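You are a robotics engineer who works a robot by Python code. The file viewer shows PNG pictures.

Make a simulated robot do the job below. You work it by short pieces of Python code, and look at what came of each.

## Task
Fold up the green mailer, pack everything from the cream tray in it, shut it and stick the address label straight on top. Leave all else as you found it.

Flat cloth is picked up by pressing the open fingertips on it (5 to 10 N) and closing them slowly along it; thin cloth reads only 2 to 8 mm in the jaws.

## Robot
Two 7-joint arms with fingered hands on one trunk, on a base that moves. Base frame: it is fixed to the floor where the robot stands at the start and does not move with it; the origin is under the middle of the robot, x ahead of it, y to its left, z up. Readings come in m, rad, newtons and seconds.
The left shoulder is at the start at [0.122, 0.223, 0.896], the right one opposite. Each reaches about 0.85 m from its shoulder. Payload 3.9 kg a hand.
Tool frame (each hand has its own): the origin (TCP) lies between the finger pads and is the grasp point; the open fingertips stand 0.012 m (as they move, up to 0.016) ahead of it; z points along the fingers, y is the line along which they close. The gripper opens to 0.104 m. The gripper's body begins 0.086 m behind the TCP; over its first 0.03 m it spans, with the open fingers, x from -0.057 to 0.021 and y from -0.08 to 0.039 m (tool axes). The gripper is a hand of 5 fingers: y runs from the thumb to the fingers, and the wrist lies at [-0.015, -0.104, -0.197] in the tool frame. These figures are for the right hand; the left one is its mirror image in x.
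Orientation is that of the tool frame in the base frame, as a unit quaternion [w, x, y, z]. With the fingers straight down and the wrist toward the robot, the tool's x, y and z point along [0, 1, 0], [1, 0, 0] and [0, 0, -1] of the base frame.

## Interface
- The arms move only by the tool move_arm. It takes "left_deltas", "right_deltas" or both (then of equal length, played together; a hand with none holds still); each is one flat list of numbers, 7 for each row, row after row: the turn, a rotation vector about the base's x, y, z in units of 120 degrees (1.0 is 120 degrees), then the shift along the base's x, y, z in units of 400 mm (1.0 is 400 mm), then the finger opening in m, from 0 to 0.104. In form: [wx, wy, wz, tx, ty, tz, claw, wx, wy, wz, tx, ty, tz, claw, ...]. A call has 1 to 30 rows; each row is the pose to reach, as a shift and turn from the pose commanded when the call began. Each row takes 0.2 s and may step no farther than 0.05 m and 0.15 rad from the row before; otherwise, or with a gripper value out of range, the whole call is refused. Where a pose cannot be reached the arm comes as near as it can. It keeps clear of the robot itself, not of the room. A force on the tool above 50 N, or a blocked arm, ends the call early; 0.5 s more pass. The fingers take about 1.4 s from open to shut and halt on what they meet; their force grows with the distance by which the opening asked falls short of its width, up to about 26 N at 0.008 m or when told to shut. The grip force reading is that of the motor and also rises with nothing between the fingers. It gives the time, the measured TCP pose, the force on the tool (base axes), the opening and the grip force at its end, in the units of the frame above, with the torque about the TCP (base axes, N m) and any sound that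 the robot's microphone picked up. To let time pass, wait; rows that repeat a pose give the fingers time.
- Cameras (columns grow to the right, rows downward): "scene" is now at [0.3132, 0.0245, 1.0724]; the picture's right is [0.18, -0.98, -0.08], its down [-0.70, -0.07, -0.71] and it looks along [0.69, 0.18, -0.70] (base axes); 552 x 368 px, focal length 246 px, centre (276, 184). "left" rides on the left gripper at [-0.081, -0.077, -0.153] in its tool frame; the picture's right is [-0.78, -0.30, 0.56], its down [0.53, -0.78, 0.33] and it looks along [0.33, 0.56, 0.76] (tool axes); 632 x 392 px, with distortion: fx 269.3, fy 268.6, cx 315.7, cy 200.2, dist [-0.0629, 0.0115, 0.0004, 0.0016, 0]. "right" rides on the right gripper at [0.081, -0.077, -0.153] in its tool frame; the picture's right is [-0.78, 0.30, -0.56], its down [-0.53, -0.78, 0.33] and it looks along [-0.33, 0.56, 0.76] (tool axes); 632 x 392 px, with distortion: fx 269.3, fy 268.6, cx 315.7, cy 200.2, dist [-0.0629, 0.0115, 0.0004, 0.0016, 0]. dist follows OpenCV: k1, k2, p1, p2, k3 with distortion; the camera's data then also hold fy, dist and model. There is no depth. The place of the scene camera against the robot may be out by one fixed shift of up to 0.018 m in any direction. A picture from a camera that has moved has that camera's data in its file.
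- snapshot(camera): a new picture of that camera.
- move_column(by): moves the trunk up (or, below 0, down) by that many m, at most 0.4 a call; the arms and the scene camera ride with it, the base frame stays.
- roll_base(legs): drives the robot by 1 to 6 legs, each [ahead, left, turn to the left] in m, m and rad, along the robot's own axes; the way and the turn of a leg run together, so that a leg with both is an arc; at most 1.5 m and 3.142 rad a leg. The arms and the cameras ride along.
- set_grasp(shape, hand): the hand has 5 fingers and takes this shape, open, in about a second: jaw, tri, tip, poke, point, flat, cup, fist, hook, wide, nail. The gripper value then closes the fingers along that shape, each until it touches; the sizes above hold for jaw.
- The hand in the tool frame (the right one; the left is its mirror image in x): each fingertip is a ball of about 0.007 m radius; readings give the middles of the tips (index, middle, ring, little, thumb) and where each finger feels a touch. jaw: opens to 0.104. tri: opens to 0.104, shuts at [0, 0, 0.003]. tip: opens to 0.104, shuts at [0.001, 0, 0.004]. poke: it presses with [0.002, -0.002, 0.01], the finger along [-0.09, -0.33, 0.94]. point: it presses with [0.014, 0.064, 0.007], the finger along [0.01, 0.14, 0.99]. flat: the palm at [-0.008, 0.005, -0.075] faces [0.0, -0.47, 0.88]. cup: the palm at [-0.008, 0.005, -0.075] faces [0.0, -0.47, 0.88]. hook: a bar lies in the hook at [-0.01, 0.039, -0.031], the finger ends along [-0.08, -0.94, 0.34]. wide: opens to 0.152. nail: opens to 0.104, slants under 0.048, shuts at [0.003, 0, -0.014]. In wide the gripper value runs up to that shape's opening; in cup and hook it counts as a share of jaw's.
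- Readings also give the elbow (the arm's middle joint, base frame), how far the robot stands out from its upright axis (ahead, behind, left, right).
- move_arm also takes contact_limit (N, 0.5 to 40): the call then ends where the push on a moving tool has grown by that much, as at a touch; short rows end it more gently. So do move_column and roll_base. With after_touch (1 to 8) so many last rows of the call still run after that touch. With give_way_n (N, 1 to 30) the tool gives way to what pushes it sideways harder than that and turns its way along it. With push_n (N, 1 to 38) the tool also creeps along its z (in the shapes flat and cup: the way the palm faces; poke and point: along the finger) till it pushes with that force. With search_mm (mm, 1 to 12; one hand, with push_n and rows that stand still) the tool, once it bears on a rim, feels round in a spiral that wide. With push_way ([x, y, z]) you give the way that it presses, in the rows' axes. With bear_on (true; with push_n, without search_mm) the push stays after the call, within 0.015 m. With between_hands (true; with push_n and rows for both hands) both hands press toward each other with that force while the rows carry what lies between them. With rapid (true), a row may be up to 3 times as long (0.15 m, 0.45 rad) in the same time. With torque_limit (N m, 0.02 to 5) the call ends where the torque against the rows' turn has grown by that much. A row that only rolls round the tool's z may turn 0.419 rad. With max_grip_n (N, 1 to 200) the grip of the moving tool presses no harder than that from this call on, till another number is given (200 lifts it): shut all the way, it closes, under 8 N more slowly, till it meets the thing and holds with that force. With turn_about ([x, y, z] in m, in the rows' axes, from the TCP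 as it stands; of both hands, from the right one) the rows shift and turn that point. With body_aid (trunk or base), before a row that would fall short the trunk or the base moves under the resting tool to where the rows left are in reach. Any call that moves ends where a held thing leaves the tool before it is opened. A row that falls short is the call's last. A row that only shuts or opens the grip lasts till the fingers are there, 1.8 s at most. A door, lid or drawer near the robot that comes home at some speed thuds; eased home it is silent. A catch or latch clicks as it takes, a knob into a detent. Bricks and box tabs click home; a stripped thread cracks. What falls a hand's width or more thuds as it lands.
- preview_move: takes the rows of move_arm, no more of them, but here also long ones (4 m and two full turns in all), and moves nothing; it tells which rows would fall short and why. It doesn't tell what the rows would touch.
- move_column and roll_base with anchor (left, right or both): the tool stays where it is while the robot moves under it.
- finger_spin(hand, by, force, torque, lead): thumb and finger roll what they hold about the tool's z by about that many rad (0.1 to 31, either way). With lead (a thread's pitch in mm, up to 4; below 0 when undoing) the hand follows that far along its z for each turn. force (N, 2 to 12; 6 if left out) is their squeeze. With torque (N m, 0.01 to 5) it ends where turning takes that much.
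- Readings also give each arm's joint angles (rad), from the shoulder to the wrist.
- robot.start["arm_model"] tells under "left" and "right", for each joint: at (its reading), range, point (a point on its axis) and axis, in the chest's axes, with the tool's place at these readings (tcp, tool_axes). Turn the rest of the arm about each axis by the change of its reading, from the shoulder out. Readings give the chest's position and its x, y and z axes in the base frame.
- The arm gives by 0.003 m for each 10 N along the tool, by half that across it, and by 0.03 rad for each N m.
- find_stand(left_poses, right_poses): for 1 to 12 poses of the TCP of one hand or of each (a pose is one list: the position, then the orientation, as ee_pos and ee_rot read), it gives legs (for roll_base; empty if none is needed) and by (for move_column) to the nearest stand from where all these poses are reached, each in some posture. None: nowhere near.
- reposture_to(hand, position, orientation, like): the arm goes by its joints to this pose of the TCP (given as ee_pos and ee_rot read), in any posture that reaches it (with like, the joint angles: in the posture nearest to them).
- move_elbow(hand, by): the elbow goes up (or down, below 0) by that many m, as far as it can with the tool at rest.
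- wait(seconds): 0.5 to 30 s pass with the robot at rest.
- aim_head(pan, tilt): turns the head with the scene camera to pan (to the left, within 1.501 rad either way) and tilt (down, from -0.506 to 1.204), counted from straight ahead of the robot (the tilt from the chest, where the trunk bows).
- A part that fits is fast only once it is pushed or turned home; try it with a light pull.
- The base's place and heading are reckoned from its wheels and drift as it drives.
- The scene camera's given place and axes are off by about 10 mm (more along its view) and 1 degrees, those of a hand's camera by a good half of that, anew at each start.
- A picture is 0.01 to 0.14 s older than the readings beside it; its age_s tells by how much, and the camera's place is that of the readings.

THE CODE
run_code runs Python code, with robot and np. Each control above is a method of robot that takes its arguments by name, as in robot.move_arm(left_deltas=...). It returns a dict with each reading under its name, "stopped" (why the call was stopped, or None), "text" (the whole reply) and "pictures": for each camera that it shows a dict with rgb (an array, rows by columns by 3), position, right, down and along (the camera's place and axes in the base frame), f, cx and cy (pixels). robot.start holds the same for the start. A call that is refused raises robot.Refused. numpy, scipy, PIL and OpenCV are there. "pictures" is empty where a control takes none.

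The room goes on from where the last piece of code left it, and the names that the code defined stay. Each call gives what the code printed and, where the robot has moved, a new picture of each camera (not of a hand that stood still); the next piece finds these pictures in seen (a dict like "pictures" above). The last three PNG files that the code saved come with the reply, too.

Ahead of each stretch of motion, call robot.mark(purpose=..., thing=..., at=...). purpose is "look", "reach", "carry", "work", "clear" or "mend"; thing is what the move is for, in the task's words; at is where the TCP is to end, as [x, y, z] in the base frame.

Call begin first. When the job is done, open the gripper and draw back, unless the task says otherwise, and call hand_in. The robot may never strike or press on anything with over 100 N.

Request:
begin()

```text
The code runs in /workdir/runs/start0.
time: 0.0
left_ee_pos: [0.5569, 0.2373, 1.0701]
left_ee_rot: [0.0, 0.707, 0.707, -0.001]
left_contact_force: [0.1, -0.5, 0.0]
left_moment: [-0.02, 0.04, -0.01]
left_grip_width: 0.1036
left_grasp_force: 0.1
left_shape: jaw
left_fingertips: [[-0.0064, 0.057, 0.0023], [0.0106, 0.0587, 0.0045], [0.0281, 0.0601, -0.0005], [0.0428, 0.0575, -0.0194], [-0.0004, -0.0588, 0.0021]]
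left_joint angles: [2.496, 0.681, -1.025, 1.459, 1.401, -2.014, 0.71]
left_elbow: [0.3488, 0.4194, 1.0336]
right_ee_pos: [0.4586, -0.1969, 1.0525]
right_ee_rot: [-0.001, 0.707, 0.707, -0.001]
right_contact_force: [-0.1, -0.7, 0.9]
right_moment: [0.01, -0.03, 0.01]
right_grip_width: 0.1035
right_grasp_force: 0.0
right_shape: jaw
right_fingertips: [[0.0063, 0.0578, 0.0022], [-0.011, 0.0589, 0.0039], [-0.027, 0.0595, -0.0002], [-0.0432, 0.0574, -0.0196], [0.0003, -0.0586, 0.0014]]
right_joint angles: [2.651, 0.777, -1.127, 1.805, -1.438, 2.012, -2.08]
right_elbow: [0.3095, -0.4411, 1.055]
trunk travel left (down, up): [-0.05, 0.341]
robot x, y, heading: [-0.0019, -0.0019, -0.003]
stands out: [0.632, 0.457, 0.496, 0.517]
chest position: [0.0894, -0.0002, 0.9105]
chest axes: [[0.916, 0.0, -0.4013], [0.0, 1.0, 0.0], [0.4013, 0.0, 0.916]]
head pan, tilt: [0.199, 0.377]
at 0 s; pictures: scene, right, left
```

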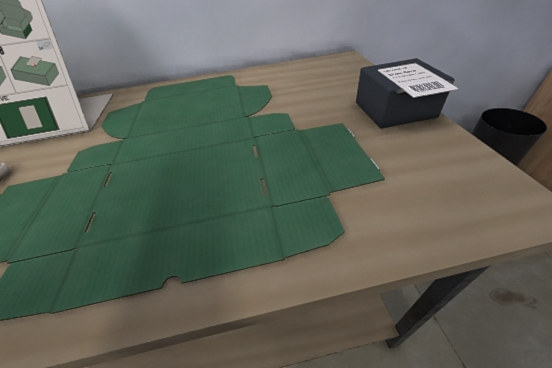

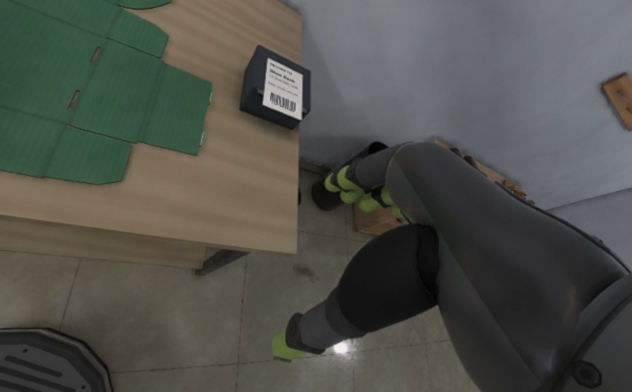

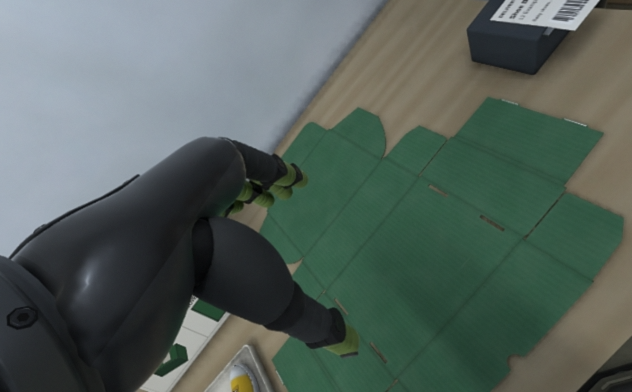

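```python
import numpy as np, cv2, os, json
from PIL import Image
print(robot.start.keys())
for k,v in robot.start['pictures'].items():
    print(k,{a:(b if a!='rgb' else b.shape) for a,b in v.items()})
print(robot.start['arm_model'])
print(robot.start['text'])
def save(p,name,s=2,box=None):
    im=Image.fromarray(np.asarray(p['rgb'] if isinstance(p,dict) else p).astype(np.uint8))
    if box: im=im.crop(box)
    im=im.resize((int(im.width*s),int(im.height*s)),Image.LANCZOS); im.save(name)
save(robot.start['pictures']['scene'],'s0.png',3)
print(os.getcwd(), os.listdir('.'))
```

```text
dict_keys(['stopped', 'text', 'time', 'left_ee_pos', 'left_ee_rot', 'left_contact_force', 'left_moment', 'left_grip_width', 'left_grasp_force', 'left_shape', 'left_fingertips', 'left_joint angles', 'left_elbow', 'right_ee_pos', 'right_ee_rot', 'right_contact_force', 'right_moment', 'right_grip_width', 'right_grasp_force', 'right_shape', 'right_fingertips', 'right_joint angles', 'right_elbow', 'trunk travel left (down, up)', 'robot x, y, heading', 'stands out', 'chest position', 'chest axes', 'head pan, tilt', 'pictures', 'arm_model'])
scene {'position': array([0.3132, 0.0245, 1.0724]), 'right': array([ 0.181 , -0.9803, -0.0793]), 'down': array([-0.7042, -0.0729, -0.7062]), 'along': array([ 0.6865,  0.1837, -0.7035]), 'f': 246.5, 'cx': 276.0, 'cy': 184.0, 'age_s': 0.047, 'rgb': (368, 552, 3)}
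right {'position': array([ 0.3816, -0.1153,  1.2059]), 'right': array([ 0.2961, -0.7748,  0.5585]), 'down': array([-0.7768, -0.5356, -0.3312]), 'along': array([ 0.5558, -0.3358, -0.7605]), 'f': 269.3, 'cx': 315.7, 'cy': 200.2, 'fy': 268.6, 'dist': array([-0.0629,  0.0115,  0.0004,  0.0016,  0.    ]), 'model': 'radial', 'age_s': 0.042, 'rgb': (392, 632, 3)}
left {'position': array([0.481 , 0.1555, 1.2229]), 'right': array([-0.2972, -0.7765, -0.5556]), 'down': array([-0.7779,  0.5343, -0.3307]), 'along': array([ 0.5537,  0.3338, -0.7629]), 'f': 269.3, 'cx': 315.7, 'cy': 200.2, 'fy': 268.6, 'dist': array([-0.0629,  0.0115,  0.0004,  0.0016,  0.    ]), 'model': 'radial', 'age_s': 0.042, 'rgb': (392, 632, 3)}
{'left': {'at': [2.49565, 0.68138, -1.02521, 1.45875, 1.40185, -2.01394, 0.71087], 'range': [[-1.15192, 2.96706], [-0.40143, 2.56563], [-2.56563, 2.56563], [0.03491, 2.51327], [-2.86234, 2.86234], [-2.00713, 2.00713], [-3.00197, 3.00197]], 'point': [[0.0369, 0.1535, -0.0002], [0.0369, 0.223, -0.0002], [0.0826, 0.2849, 0.0609], [0.1875, 0.4161, 0.2183], [0.1931, 0.373, 0.3071], [0.1848, 0.2519, 0.473], [0.2329, 0.2519, 0.4462]], 'axis': [[0.0, -1.0, 0.0], [-0.8005, 0.0, 0.5993], [-0.4655, -0.6298, -0.6218], [0.8802, -0.4031, -0.2507], [0.0401, 0.5893, -0.8069], [-0.3182, -0.758, -0.5694], [-0.8729, -0.0001, 0.488]], 'slides': [False, False, False, False, False, False, False], 'tcp': [0.36, 0.2369, 0.3347], 'tool_axes': [[-0.0002, 1.0, -0.0001], [0.915, 0.0002, 0.4034], [0.4034, 0.0, -0.915]]}, 'right': {'at': [2.65168, 0.7772, -1.12678, 1.80537, -1.43833, 2.01306, -2.07991], 'range': [[-1.15192, 2.96706], [-0.40143, 2.56563], [-2.56563, 2.56563], [0.03491, 2.51327], [-2.86234, 2.86234], [-2.00713, 2.00713], [-3.00197, 3.00197]], 'point': [[0.0369, -0.1536, -0.0003], [0.0369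, -0.2231, -0.0003], [0.0696, -0.292, 0.0617], [0.1444, -0.44, 0.2214], [0.1352, -0.3742, 0.2946], [0.1025, -0.212, 0.4166], [0.1506, -0.212, 0.3897]], 'axis': [[0.0, -1.0, 0.0], [0.8839, 0.0, -0.4677], [0.3334, -0.7013, 0.6301], [-0.9391, -0.3062, 0.1561], [-0.1587, 0.7892, 0.5934], [-0.4262, 0.4873, -0.7621], [0.8728, 0.0001, -0.4881]], 'slides': [False, False, False, False, False, False, False], 'tcp': [0.2777, -0.197, 0.2782], 'tool_axes': [[-0.0001, 1.0, 0.0], [0.9151, 0.0001, 0.4033], [0.4033, 0.0, -0.9151]]}}
time: 0.0
left_ee_pos: [0.5569, 0.2373, 1.0701]
left_ee_rot: [0.0, 0.707, 0.707, -0.001]
left_contact_force: [0.1, -0.5, 0.0]
left_moment: [-0.02, 0.04, -0.01]
left_grip_width: 0.1036
left_grasp_force: 0.1
left_shape: jaw
left_fingertips: [[-0.0064, 0.057, 0.0023], [0.0106, 0.0587, 0.0045], [0.0281, 0.0601, -0.0005], [0.0428, 0.0575, -0.0194], [-0.0004, -0.0588, 0.0021]]
left_joint angles: [2.496, 0.681, -1.025, 1.459, 1.401, -2.014, 0.71]
left_elbow: [0.3488, 0.4194, 1.0336]
right_ee_pos: [0.4586, -0.1969, 1.0525]
right_ee_rot: [-0.001, 0.707, 0.707, -0.001]
right_contact_force: [-0.1, -0.7, 0.9]
right_moment: [0.01, -0.03, 0.01]
right_grip_width: 0.1035
right_grasp_force: 0.0
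right_shape: jaw
right_fingertips: [[0.0063, 0.0578, 0.0022], [-0.011, 0.0589, 0.0039], [-0.027, 0.0595, -0.0002], [-0.0432, 0.0574, -0.0196], [0.0003, -0.0586, 0.0014]]
right_joint angles: [2.651, 0.777, -1.127, 1.805, -1.438, 2.012, -2.08]
right_elbow: [0.3095, -0.4411, 1.055]
trunk travel left (down, up): [-0.05, 0.341]
robot x, y, heading: [-0.0019, -0.0019, -0.003]
stands out: [0.632, 0.457, 0.496, 0.517]
chest position: [0.0894, -0.0002, 0.9105]
chest axes: [[0.916, 0.0, -0.4013], [0.0, 1.0, 0.0], [0.4013, 0.0, 0.916]]
head pan, tilt: [0.199, 0.377]
/workdir/runs/start0 ['now.json', '.link', 's0.png', '.new', '.mark', '.shown', 'printed.txt', 'pics']
at 0 s; pictures: s0.png
```

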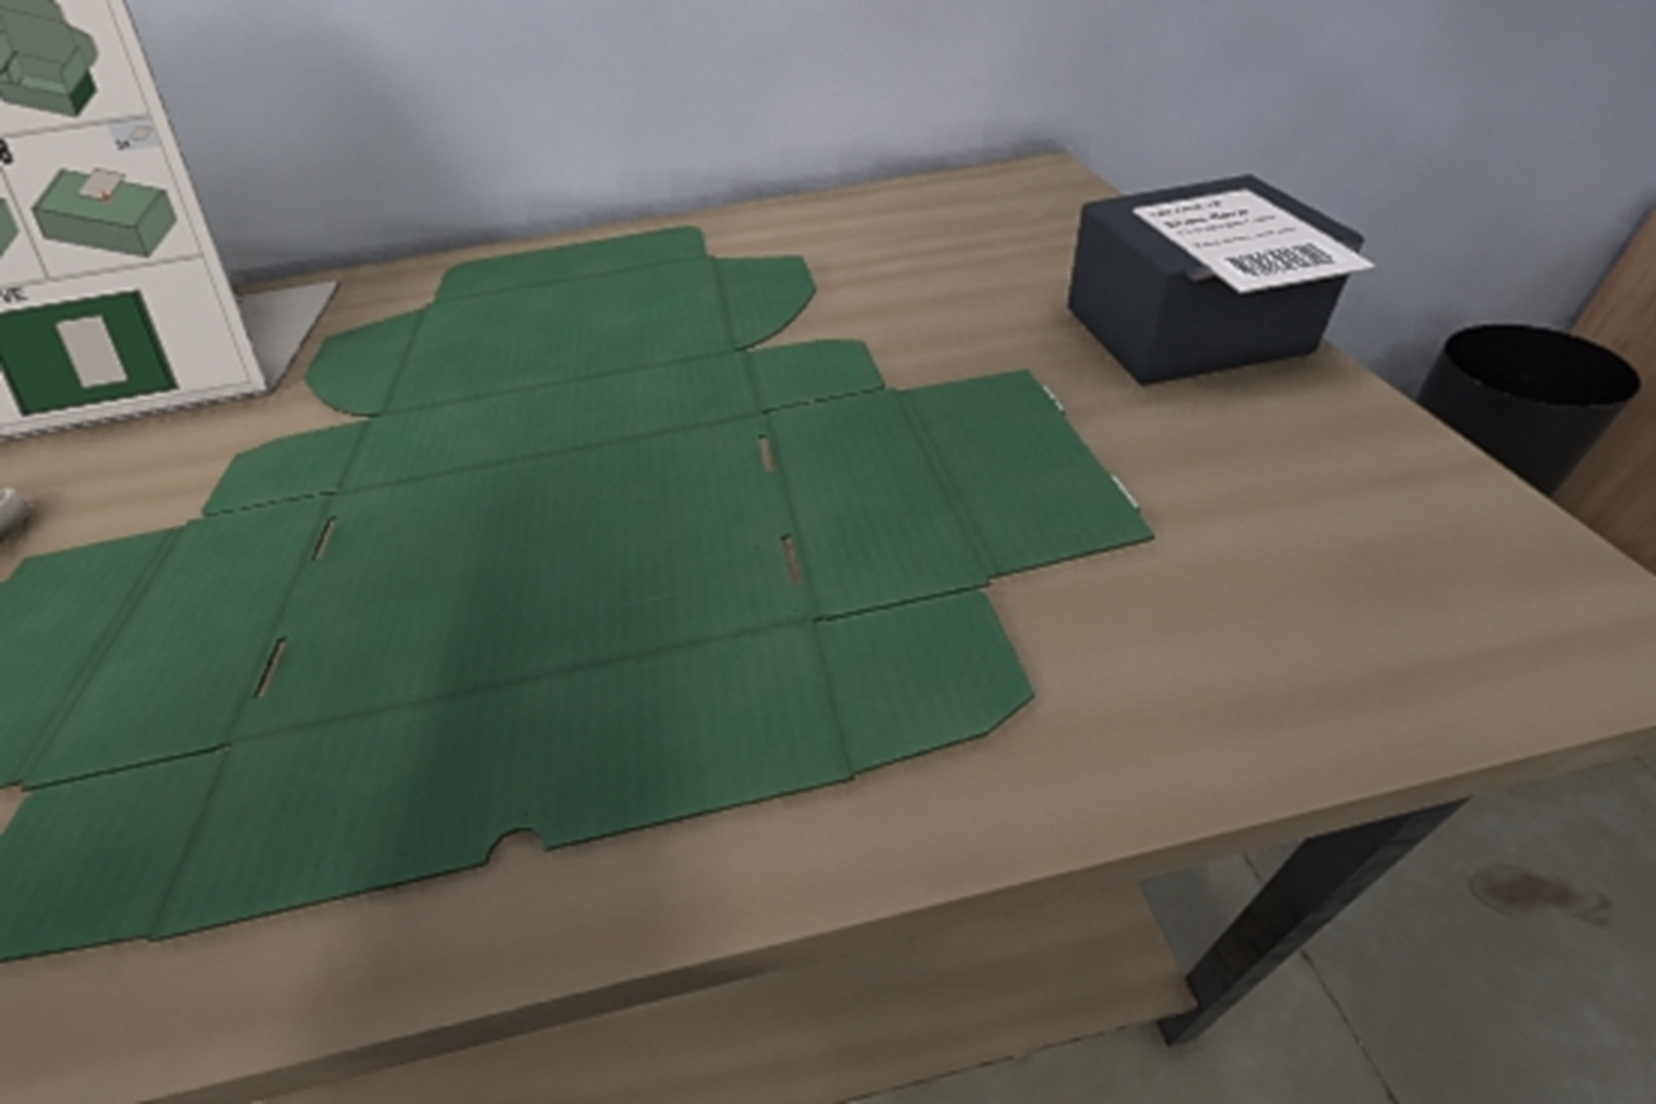

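```python
P0=robot.start['pictures']
robot.mark(purpose="look",thing="instruction board and cream tray",at=[0.5569,0.2373,1.0701])
r=robot.aim_head(pan=0.75,tilt=0.25)
print(r['text'])
p=robot.snapshot(camera='scene')
print(p.keys() if isinstance(p,dict) else p)
P1=p['pictures']['scene']
print({a:b for a,b in P1.items() if a!='rgb'})
save(P1,'s1.png',3)
```

```text
time: 1.4
left_ee_pos: [0.5571, 0.2371, 1.0699]
left_ee_rot: [0.0, 0.707, 0.707, -0.001]
left_contact_force: [-0.5, -0.4, 0.0]
left_moment: [0.0, -0.03, -0.01]
left_grip_width: 0.1036
left_grasp_force: 0.0
left_shape: jaw
left_fingertips: [[-0.0064, 0.057, 0.0023], [0.0106, 0.0587, 0.0045], [0.0281, 0.0601, -0.0005], [0.0428, 0.0575, -0.0194], [-0.0004, -0.0588, 0.0021]]
left_joint angles: [2.496, 0.681, -1.026, 1.457, 1.401, -2.014, 0.71]
left_elbow: [0.3488, 0.4194, 1.0336]
right_ee_pos: [0.4588, -0.197, 1.0524]
right_ee_rot: [-0.001, 0.707, 0.707, -0.001]
right_contact_force: [-0.9, -0.2, -0.4]
right_moment: [0.01, 0.0, -0.02]
right_grip_width: 0.1035
right_grasp_force: 0.0
right_shape: jaw
right_fingertips: [[0.0063, 0.0578, 0.0022], [-0.011, 0.0589, 0.0039], [-0.027, 0.0595, -0.0002], [-0.0432, 0.0574, -0.0196], [0.0003, -0.0586, 0.0014]]
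right_joint angles: [2.651, 0.777, -1.127, 1.805, -1.438, 2.014, -2.08]
right_elbow: [0.3095, -0.4411, 1.055]
trunk travel left (down, up): [-0.05, 0.341]
robot x, y, heading: [-0.0019, -0.0019, -0.003]
stands out: [0.632, 0.457, 0.495, 0.517]
chest position: [0.0894, -0.0001, 0.9105]
chest axes: [[0.916, 0.0, -0.4013], [0.0, 1.0, -0.0001], [0.4013, 0.0001, 0.916]]
head pan, tilt: [0.75, 0.25]
dict_keys(['stopped', 'text', 'taken', 'pictures'])
{'position': array([0.2927, 0.0857, 1.0989]), 'right': array([ 0.625 , -0.7311, -0.2738]), 'down': array([-0.554 , -0.1683, -0.8153]), 'along': array([ 0.55  ,  0.6612, -0.5102]), 'f': 246.5, 'cx': 276.0, 'cy': 184.0, 'age_s': 0.019}
at 1 s; pictures: scene, s1.png
```

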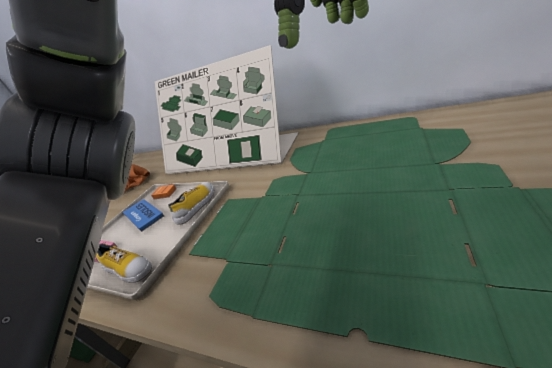

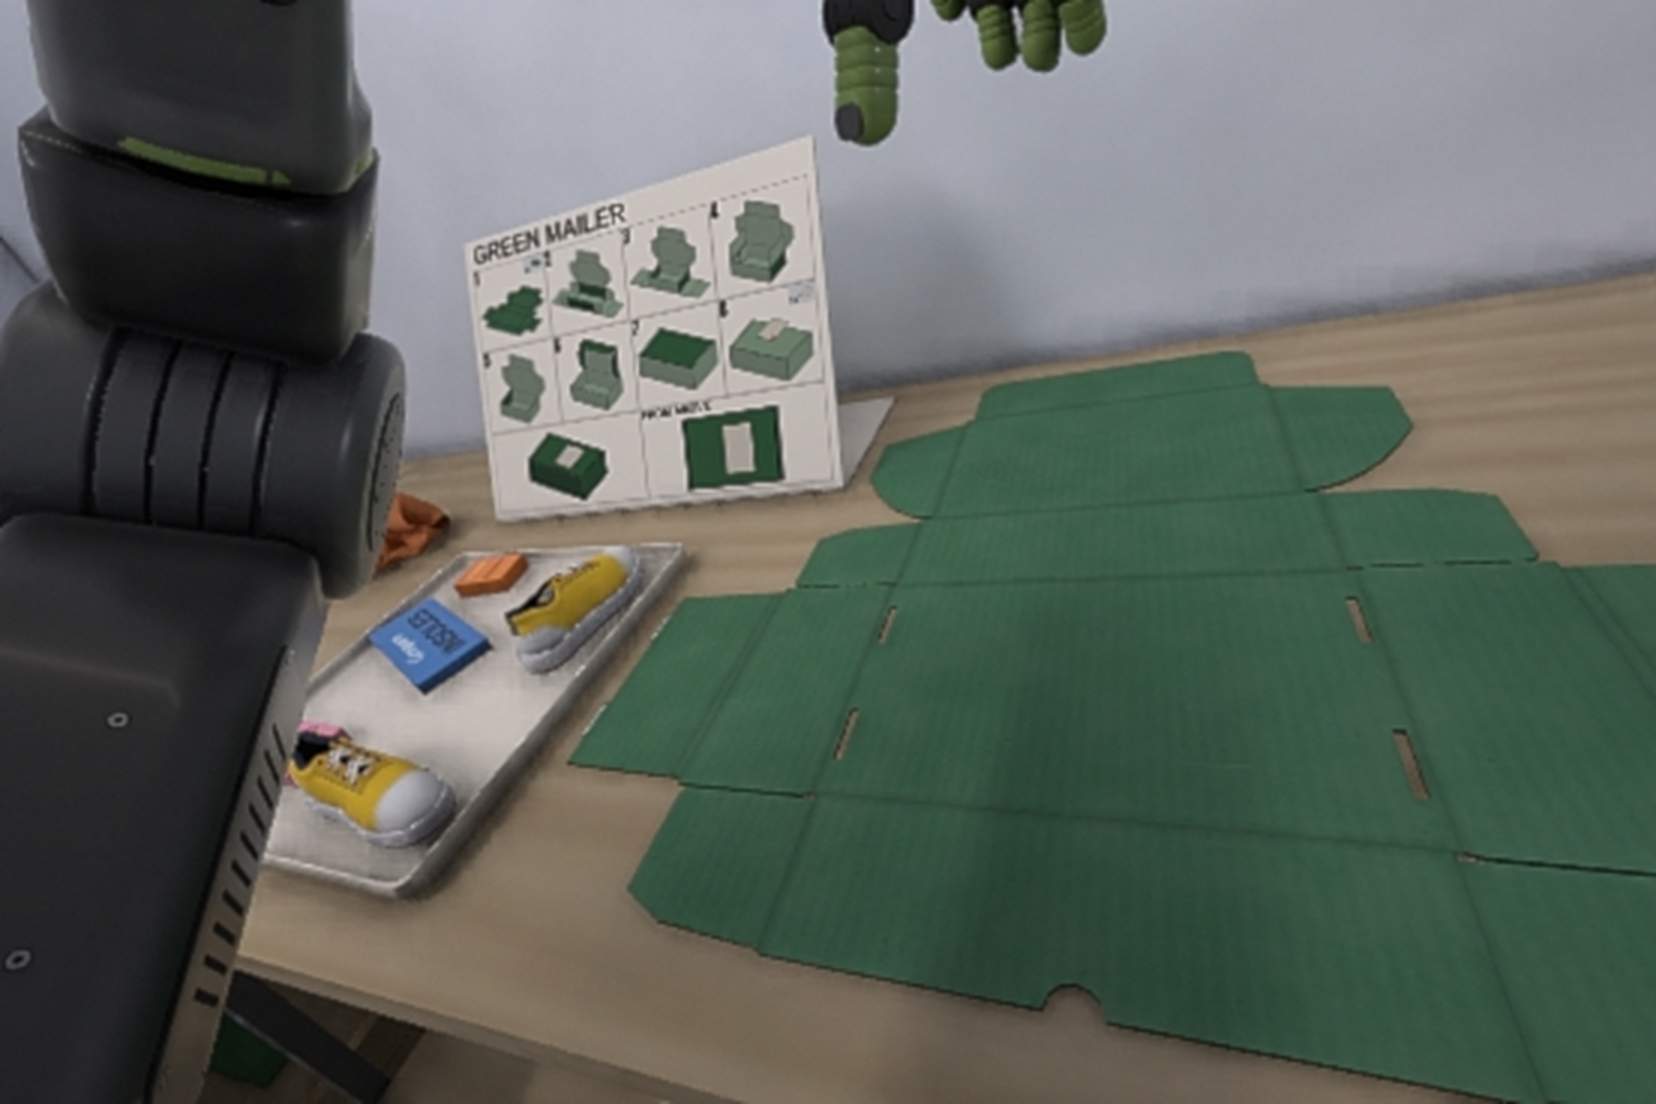

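```python
def snap(cam,n=1):
    ps=[robot.snapshot(camera=cam)['pictures'][cam] for i in range(n)]
    p=dict(ps[-1]); p['rgb']=np.mean([q['rgb'].astype(float) for q in ps],0).round().astype(np.uint8)
    return p
P1=snap('scene',6)
save(P1,'b.png',10,(150,40,290,180))
save(P1,'t.png',8,(80,160,240,310))
L0=snap('left',4); R0=snap('right',4)
save(L0,'l.png',2.5)
```

```text
at 1 s; pictures: b.png, t.png, l.png
```

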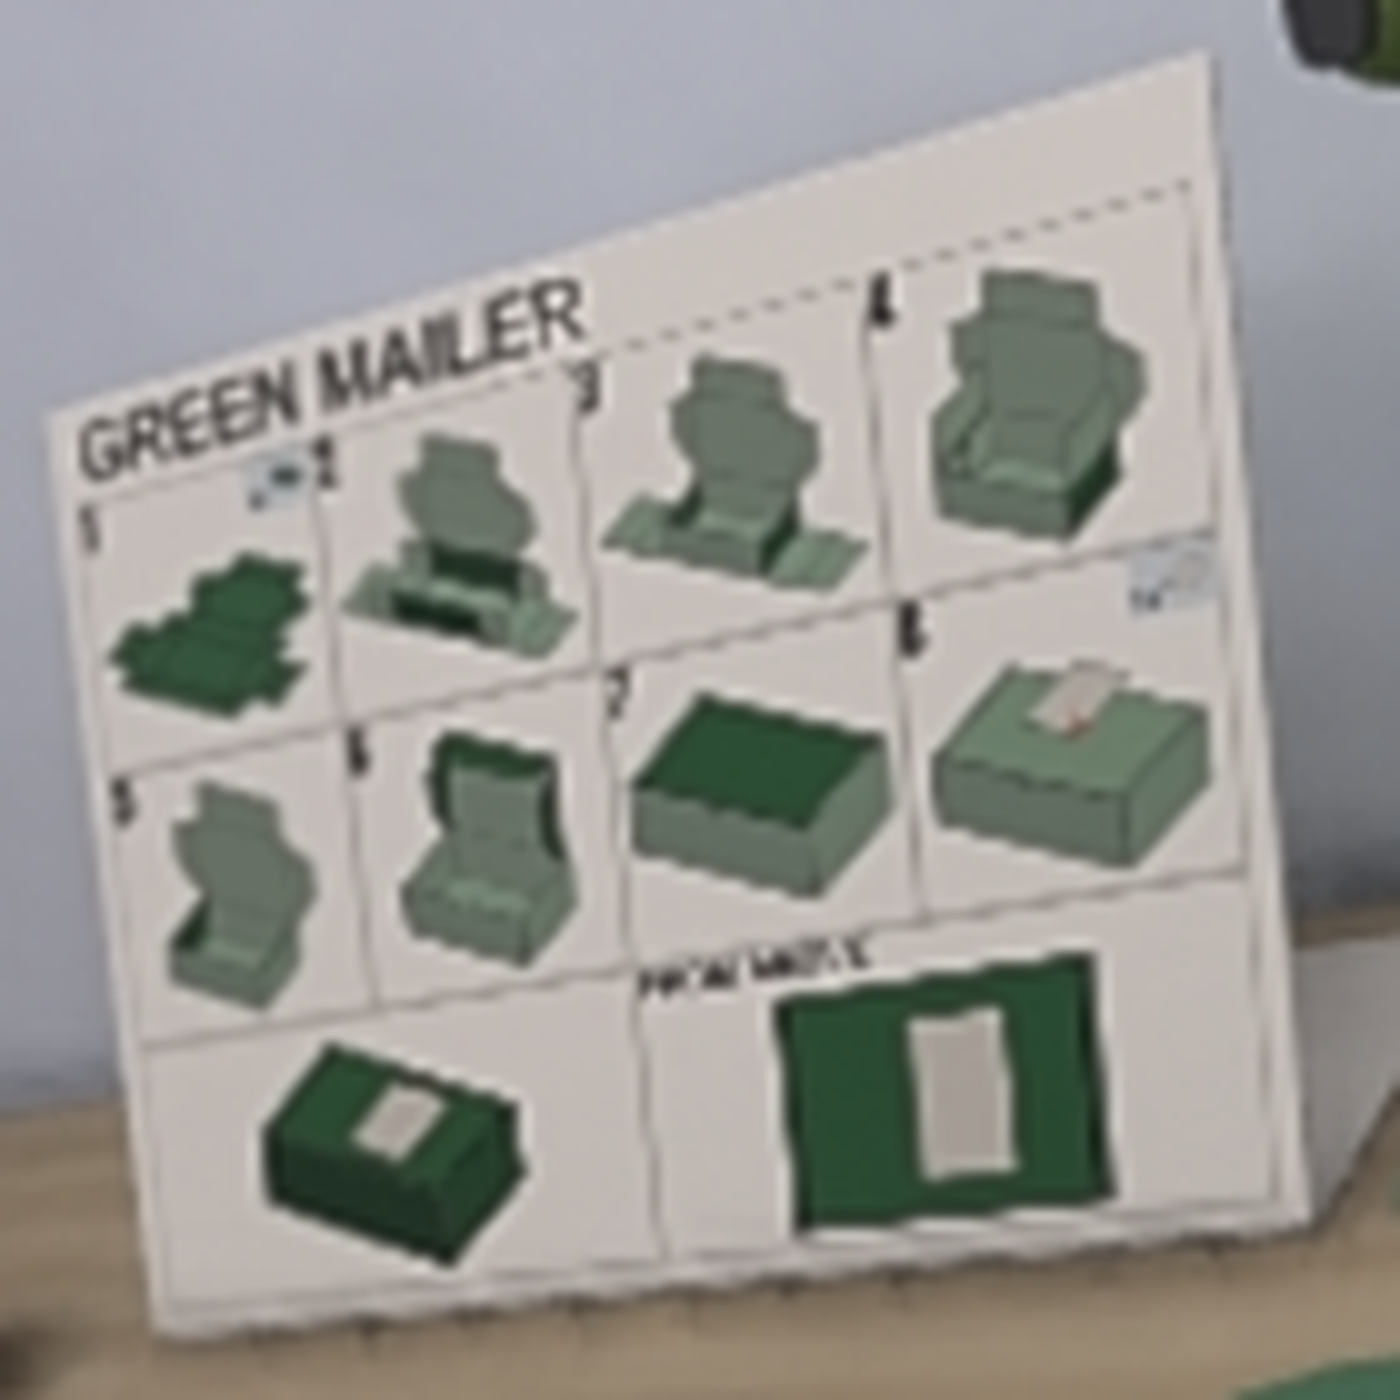

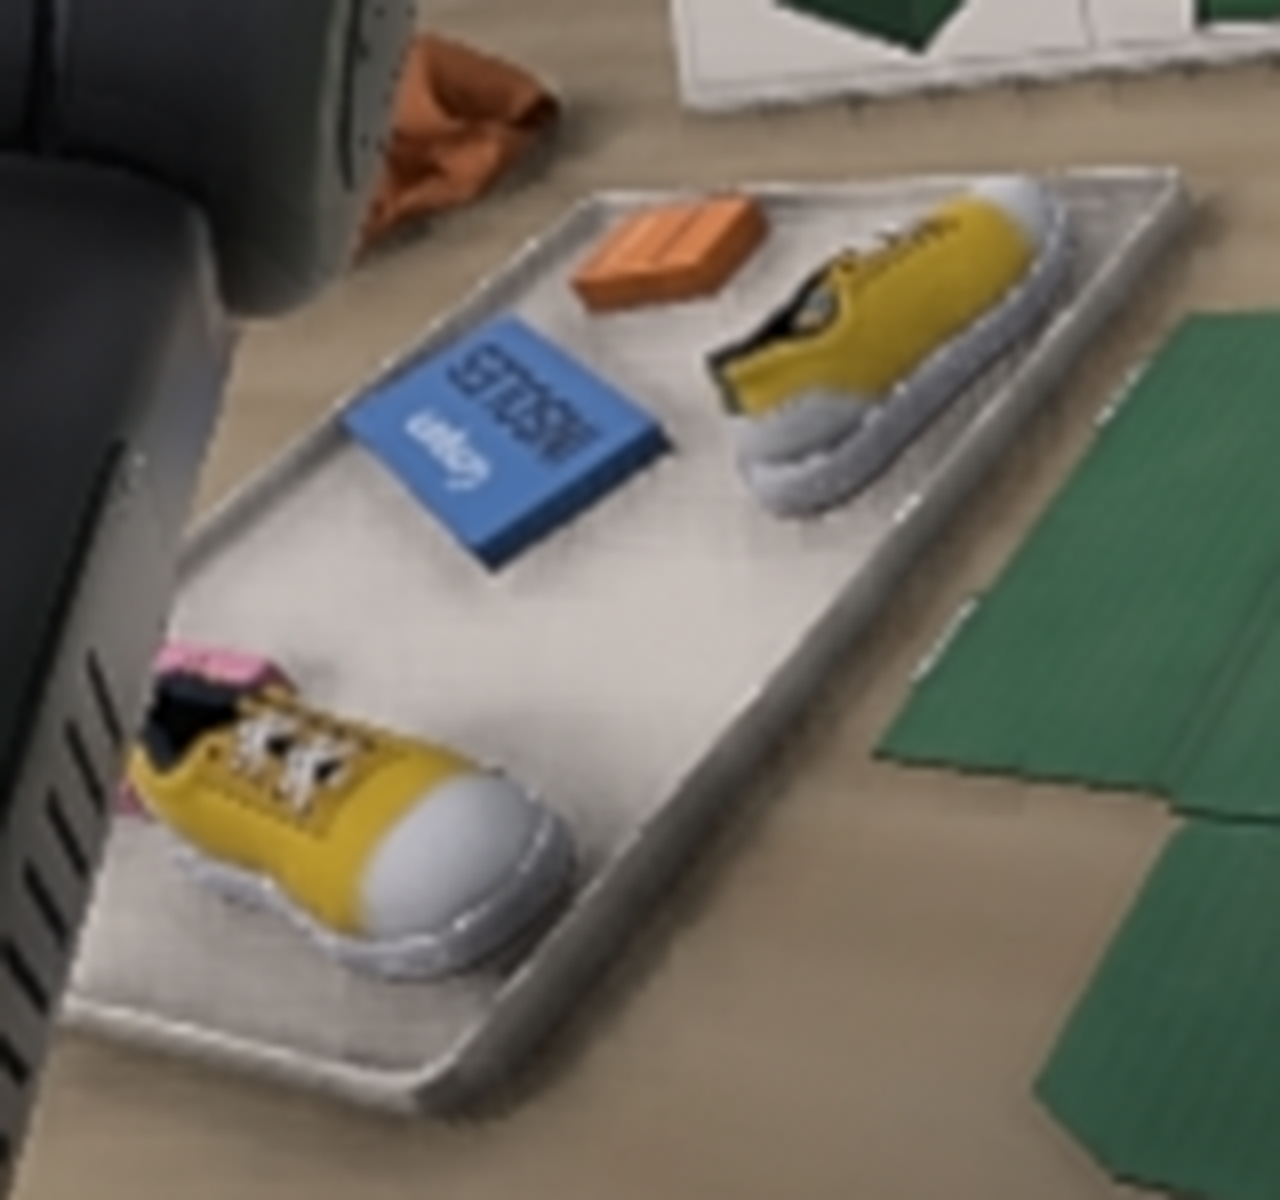

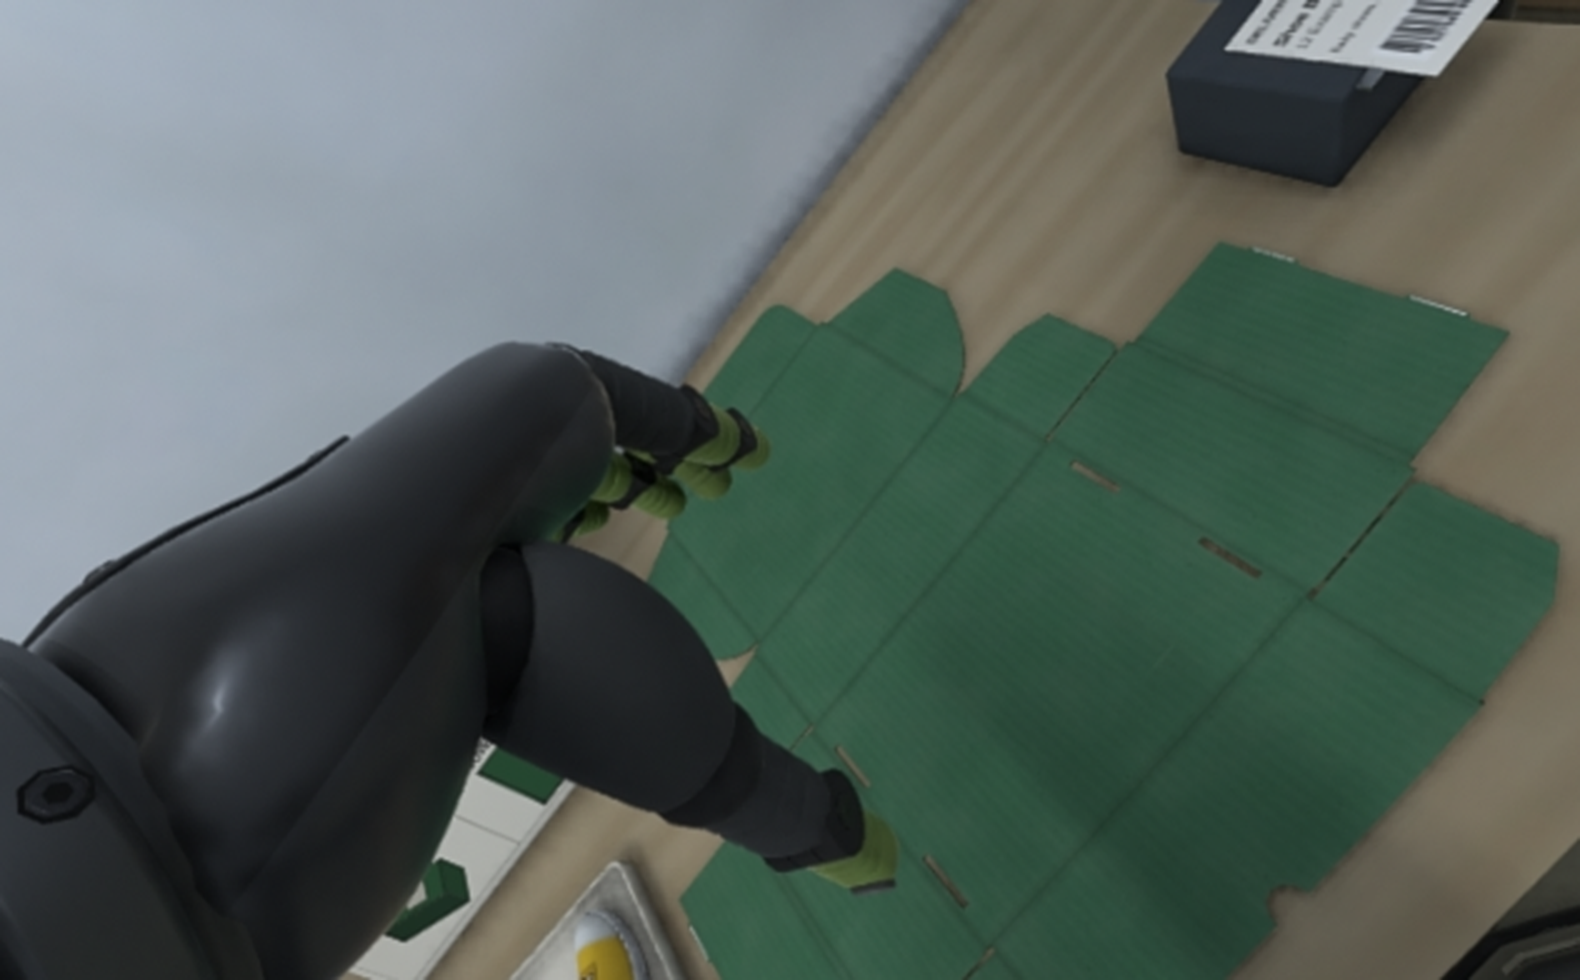

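```python
def ray(p,u,v):
    if 'dist' in p:
        K=np.array([[p['f'],0,p['cx']],[0,p['fy'],p['cy']],[0,0,1]])
        x,y=cv2.undistortPoints(np.array([[[u,v]]],float),K,np.array(p['dist']))[0,0]
    else:
        x,y=(u-p['cx'])/p['f'],(v-p['cy'])/p['f']
    d=x*np.array(p['right'])+y*np.array(p['down'])+np.array(p['along'])
    return np.array(p['position']),d/np.linalg.norm(d)
def onz(p,u,v,z):
    o,d=ray(p,u,v); return o+d*(z-o[2])/d[2]
def tri(obs):
    A=np.zeros((3,3));b=np.zeros(3)
    rs=[ray(*o) for o in obs]
    for o,d in rs:
        M=np.eye(3)-np.outer(d,d);A+=M;b+=M@o
    X=np.linalg.solve(A,b)
    return X,[round(float(np.linalg.norm(np.cross(X-o,d))),4) for o,d in rs]
def proj(p,X):
    X=np.asarray(X,float); D=X-np.array(p['position'])
    z=D@np.array(p['along']); x=D@np.array(p['right'])/z; y=D@np.array(p['down'])/z
    if 'dist' in p:
        k1,k2,p1,p2,k3=p['dist']; r2=x*x+y*y; c=1+k1*r2+k2*r2*r2
        x,y=x*c+2*p1*x*y+p2*(r2+2*x*x), y*c+p1*(r2+2*y*y)+2*p2*x*y
        u,v=p['f']*x+p['cx'],p['fy']*y+p['cy']
    else: u,v=p['f']*x+p['cx'],p['f']*y+p['cy']
    return np.stack([np.where(z>0,u,-1e4),np.where(z>0,v,-1e4)],-1)
save(R0,'r.png',4,(0,0,340,260))
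def sc(u,v,s): return (u/s-0.5+0.5,v/s-0.5+0.5)
S0=P0['scene']
pts={'Rslotfar':[(S0,765/3,453/3),(L0,1096/2.5,476/2.5),(P1,1358/3,620/3)],
'Rslotnear':[(S0,792/3,560/3),(L0,1230/2.5,558/2.5),(P1,1411/3,764/3)],
'Lslotfar':[(S0,324/3,538/3),(L0,852/2.5,766/2.5),(P1,887/3,625/3)],
'Lslotnear':[(S0,270/3,667/3),(L0,945/2.5,881/2.5),(P1,846/3,734/3)],
'Rfar':[(S0,1028/3,370/3),(L0,1220/2.5,242/2.5)],'Rnear':[(S0,1153/3,538/3),(L0,1508/2.5,332/2.5)]}
for k,o in pts.items(): print(k,tri(o))
```

```text
Rslotfar (array([0.66334772, 0.1401463 , 0.79787862]), [0.0105, 0.0059, 0.008])
Rslotnear (array([0.58208112, 0.10581161, 0.78995655]), [0.0107, 0.0055, 0.009])
Lslotfar (array([0.56691093, 0.3782326 , 0.79690266]), [0.0135, 0.0143, 0.0041])
Lslotnear (array([0.48202336, 0.34747549, 0.79162591]), [0.014, 0.0148, 0.0051])
Rfar (array([ 0.76142504, -0.008023  ,  0.80148931]), [0.0015, 0.0015])
Rnear (array([ 0.62254494, -0.07415511,  0.78567073]), [0.0015, 0.0015])
at 1 s; pictures: r.png
```

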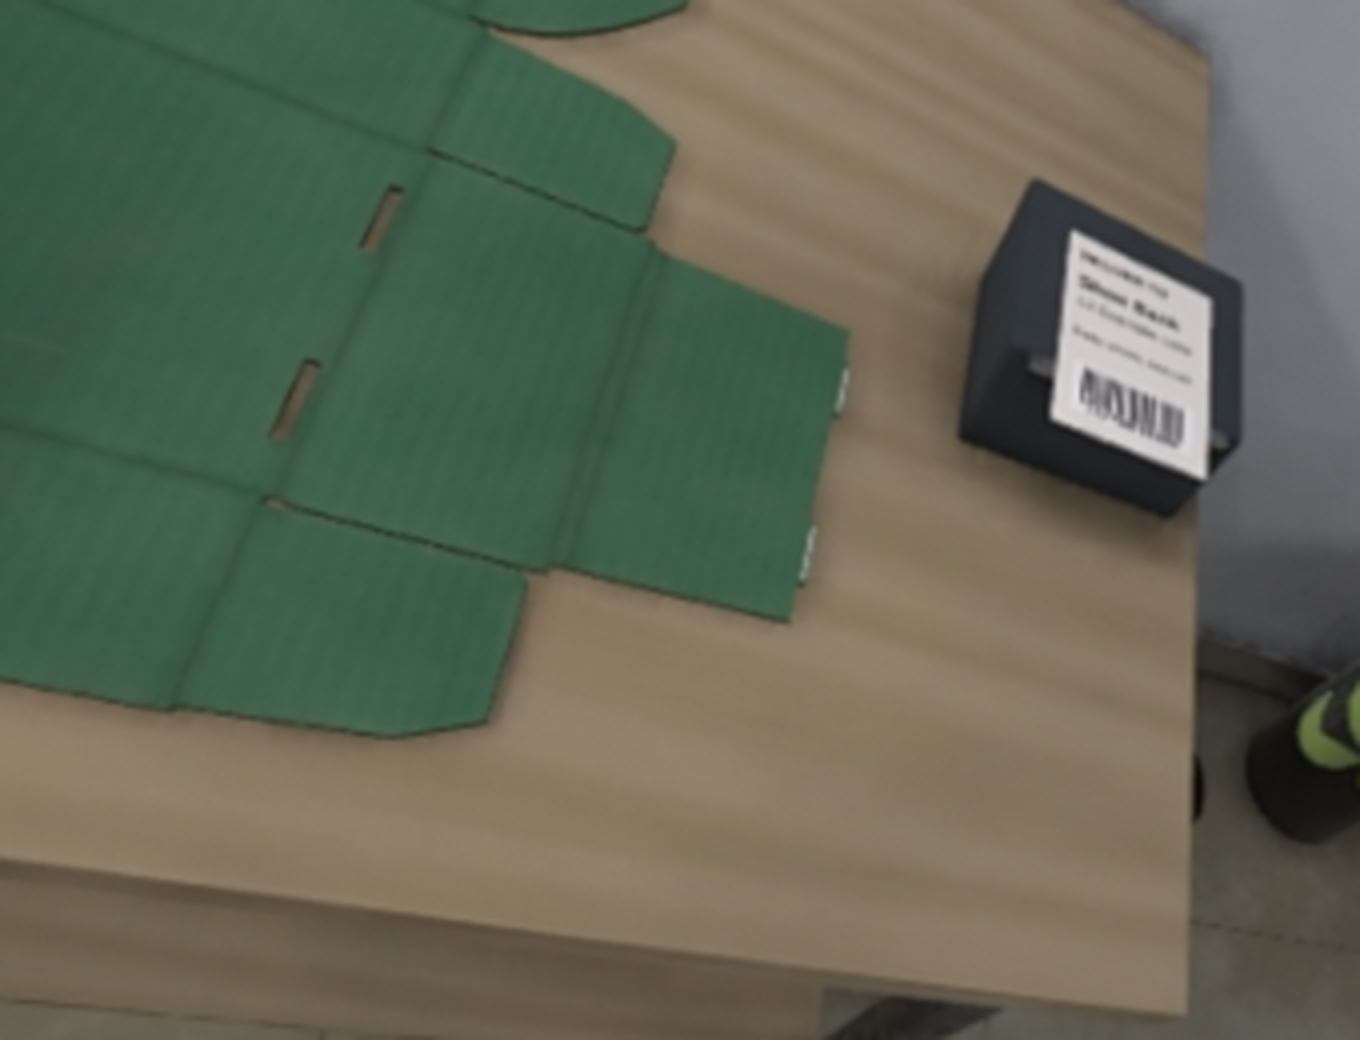

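```python
from scipy.optimize import least_squares
from scipy.spatial.transform import Rotation as Rot
def o(p,u,v,s): return (p,u/s-0.5,v/s-0.5)
cams={'S0':S0,'P1':P1,'L0':L0,'R0':R0}
kind={'S0':'scene','P1':'scene','L0':'left','R0':'right'}
S={'S0':3,'P1':3,'L0':2.5,'R0':4}
obs={'Rslotfar':dict(S0=(765,453),L0=(1096,476),P1=(1358,620),R0=(382,218)),
'Rslotnear':dict(S0=(792,560),L0=(1230,558),P1=(1411,764),R0=(297,400)),
'Lslotfar':dict(S0=(324,538),L0=(852,766),P1=(887,625)),
'Lslotnear':dict(S0=(270,667),L0=(945,881),P1=(846,734)),
'Rfar':dict(S0=(1028,370),L0=(1220,242),R0=(850,331)),
'Rnear':dict(S0=(1153,538),L0=(1508,332),R0=(790,622)),
'FR':dict(S0=(816,620),L0=(1310,597),R0=(266,498),P1=(1458,857)),
'BR':dict(S0=(763,412),L0=(1048,440),R0=(430,151),P1=(1347,568)),
'FL':dict(S0=(228,745),L0=(993,950),P1=(812,796)),
'BL':dict(S0=(337,491),L0=(812,727),P1=(897,582)),
'FwR':dict(S0=(853,777),L0=(1482,702),R0=(174,711)),
'FwL':dict(S0=(150,938),P1=(757,953)),
'FearR':dict(S0=(1034,696),L0=(1558,543),R0=(488,722)),
'BearR':dict(S0=(864,341),L0=(1048,314),R0=(676,145),P1=(1497,494)),
'wingR':dict(S0=(803,256),L0=(896,268),P1=(1392,388)),
'wingR2':dict(S0=(816,290),L0=(946,291),P1=(1413,425)),
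'lidR':dict(S0=(712,256),L0=(822,323),P1=(1264,385)),
'bwR':dict(S0=(745,349),L0=(957,397),P1=(1310,491),R0=(470,17)),
'bwL':dict(S0=(378,415),L0=(757,646),P1=(924,518)),
'Lfar':dict(L0=(681,900),P1=(684,599),S0=(25,558)),
}
obs2={'labFL':dict(S0=(1133,207),L0=(1226,49),R0=(1072,231)),'labNL':dict(S0=(1241,292),L0=(1437,75),R0=(1050,421)),
'labFR':dict(S0=(1248,190),R0=(1211,297)),'labNR':dict(S0=(1375,266),R0=(1207,480))}
def corr(p,c):
    q=dict(p); Rm=np.stack([p['right'],p['down'],p['along']],1)
    R2=Rm@Rot.from_rotvec(c[3:6]).as_matrix()
    q['position']=np.array(p['position'])+Rm@c[:3]+(c[6:9] if len(c)>6 else 0)
    q['right'],q['down'],q['along']=R2.T
    return q
names=list(obs);names2=list(obs2)
def unpack(x):
    C={'scene':x[0:9],'left':x[9:15],'right':x[15:21]}
    z=x[21]; X={n:np.r_[x[22+2*i:24+2*i],z] for i,n in enumerate(names)}
    k=22+2*len(names)
    X.update({n:x[k+3*i:k+3*i+3] for i,n in enumerate(names2)})
    return C,X
def res(x):
    C,X=unpack(x); cc={k:corr(cams[k],C[kind[k]]) for k in cams}; r=[]
    for n,ob in {**obs,**obs2}.items():
        for k,(u,v) in ob.items():
            r+=list((proj(cc[k],X[n])-(np.array([u,v])/S[k]-0.0))/0.6)
    r+=list(C['scene']/np.array([.006,.006,.01,.012,.012,.012,.008,.008,.008]))
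    for k in('left','right'): r+=list(C[k]/np.array([.003,.003,.005,.007,.007,.007]))
    return np.array(r)
x0=[0]*21+[0.79]
for n in names:
    k,(u,v)=next(iter(obs[n].items())); x0+=list(onz(cams[k],u/S[k],v/S[k],0.79)[:2])
for n in names2: x0+=[0.75,-0.15,0.87]
sol=least_squares(res,np.array(x0,float))
CC,X=unpack(sol.x)
np.set_printoptions(precision=4,suppress=True,linewidth=150)
print(CC, np.sqrt(np.mean(sol.fun**2)))
for n in X: print(n,X[n])
cov=np.linalg.inv(sol.jac.T@sol.jac); print('z sd',cov[21,21]**.5)
```

```text
{'scene': array([ 0.0117, -0.0017,  0.0229, -0.0065,  0.0005,  0.0046,  0.0067,  0.0008, -0.    ]), 'left': array([ 0.0006,  0.0003, -0.0015,  0.0005, -0.0043,  0.0011]), 'right': array([-0.0003, -0.    , -0.0008, -0.0051, -0.0003,  0.0007])} 0.5694762611709867
Rslotfar [0.6725 0.1379 0.7905]
Rslotnear [0.5875 0.1039 0.7905]
Lslotfar [0.5788 0.3733 0.7905]
Lslotnear [0.4936 0.3396 0.7905]
Rfar [ 0.7704 -0.0132  0.7905]
Rnear [ 0.6211 -0.0722  0.7905]
FR [0.55   0.0845 0.7905]
BR [0.7136 0.1499 0.7905]
FL [0.4526 0.3281 0.7905]
BL [0.6172 0.3933 0.7905]
FwR [0.4752 0.0554 0.7905]
FwL [0.3785 0.2964 0.7905]
FearR [ 0.5216 -0.0139  0.7905]
BearR [0.8022 0.0978 0.7905]
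wingR [0.9389 0.1694 0.7905]
wingR2 [0.8809 0.1475 0.7905]
lidR [0.9407 0.2519 0.7905]
bwR [0.7873 0.1853 0.7905]
bwL [0.6948 0.4188 0.7905]
Lfar [0.5447 0.5488 0.7905]
labFL [ 0.8358 -0.0691  0.8664]
labNL [ 0.7316 -0.1117  0.8632]
labFR [ 0.8694 -0.1406  0.8641]
labNR [ 0.763  -0.183   0.8624]
z sd 0.008225075579398014
at 1 s; pictures: none, as the robot has not moved
```

```python
def fix(p,k): return corr(p,CC[k])
ctr=(X['FR']+X['BR']+X['FL']+X['BL'])/4
yaw=np.arctan2(*((X['BR']-X['FR'])+(X['BL']-X['FL']))[[1,0]]); print(ctr,np.degrees(yaw))
def topview(p,c,yaw,z,xr,yr,res=0.001,grid=0.05):
    # picture up = +x(local), left = +y(local)
    xs=np.arange(xr[1],xr[0],-res); ys=np.arange(yr[1],yr[0],-res)
    XX,YY=np.meshgrid(xs,ys,indexing='ij')
    cs,sn=np.cos(yaw),np.sin(yaw)
    W=np.stack([c[0]+cs*XX-sn*YY,c[1]+sn*XX+cs*YY,np.full_like(XX,z)],-1)
    uv=proj(p,W.reshape(-1,3)).reshape(*XX.shape,2).astype(np.float32)-0.5
    im=cv2.remap(np.asarray(p['rgb']).astype(np.uint8),uv[...,0],uv[...,1],cv2.INTER_CUBIC)
    im=np.clip(im.astype(float)*1.3,0,255).astype(np.uint8)
    if grid:
        ov=im.copy()
        for g in np.arange(np.ceil(xr[0]/grid)*grid,xr[1],grid):
            i=int(round((xr[1]-g)/res)); cv2.line(ov,(0,i),(im.shape[1],i),(255,255,0),1); cv2.putText(im,'%.2f'%g,(2,i-2),0,0.45,(255,0,0),1); cv2.putText(ov,'%.2f'%g,(2,i-2),0,0.45,(255,0,0),1)
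        for g in np.arange(np.ceil(yr[0]/grid)*grid,yr[1],grid):
            j=int(round((yr[1]-g)/res)); cv2.line(ov,(j,0),(j,im.shape[0]),(255,255,0),1); cv2.putText(im,'%.2f'%g,(j+2,12),0,0.45,(255,0,0),1); cv2.putText(ov,'%.2f'%g,(j+2,12),0,0.45,(255,0,0),1)
        im=(0.75*im+0.25*ov).astype(np.uint8)
    return im
Image.fromarray(topview(fix(P1,'scene'),ctr,yaw,0.7905,(-0.3,0.55),(-0.35,0.75),0.0007)).save('a.png')
Image.fromarray(topview(fix(S0,'scene'),ctr,yaw,0.7905,(-0.3,0.55),(-0.6,0.4),0.0007)).save('b.png')
Image.fromarray(topview(fix(L0,'left'),ctr,yaw,0.7905,(-0.3,0.55),(-0.6,0.4),0.0007)).save('c.png')
Rz=lambda a:Rot.from_euler('z',a).as_matrix()
for n in X: print(n,Rz(-yaw)@(X[n]-ctr))
```

```text
[0.5833 0.2389 0.7905] 21.700289016364575
Rslotfar [ 0.0455 -0.1268  0.    ]
Rslotnear [-0.046  -0.1271  0.    ]
Lslotfar [0.0455 0.1265 0.    ]
Lslotnear [-0.0462  0.1267  0.    ]
Rfar [ 0.0806 -0.3034  0.    ]
Rnear [-0.08  -0.303  0.   ]
FR [-0.0881 -0.1312  0.    ]
BR [ 0.0881 -0.1309  0.    ]
FL [-0.0886  0.1312  0.    ]
BL [0.0885 0.1309 0.    ]
FwR [-0.1683 -0.1306  0.    ]
FwL [-0.1691  0.1291  0.    ]
FearR [-0.1508 -0.2121  0.    ]
BearR [ 0.1512 -0.2121  0.    ]
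wingR [ 0.3046 -0.1961  0.    ]
wingR2 [ 0.2427 -0.195   0.    ]
lidR [ 0.3369 -0.1201  0.    ]
bwR [ 0.1697 -0.1252  0.    ]
bwL [0.17   0.1259 0.    ]
Lfar [0.0787 0.3022 0.    ]
labFL [ 0.1206 -0.3796  0.0759]
labNL [ 0.0081 -0.3806  0.0728]
labFR [ 0.1254 -0.4584  0.0736]
labNR [ 0.0109 -0.4584  0.072 ]
at 1 s; pictures: a.png, b.png, c.png
```

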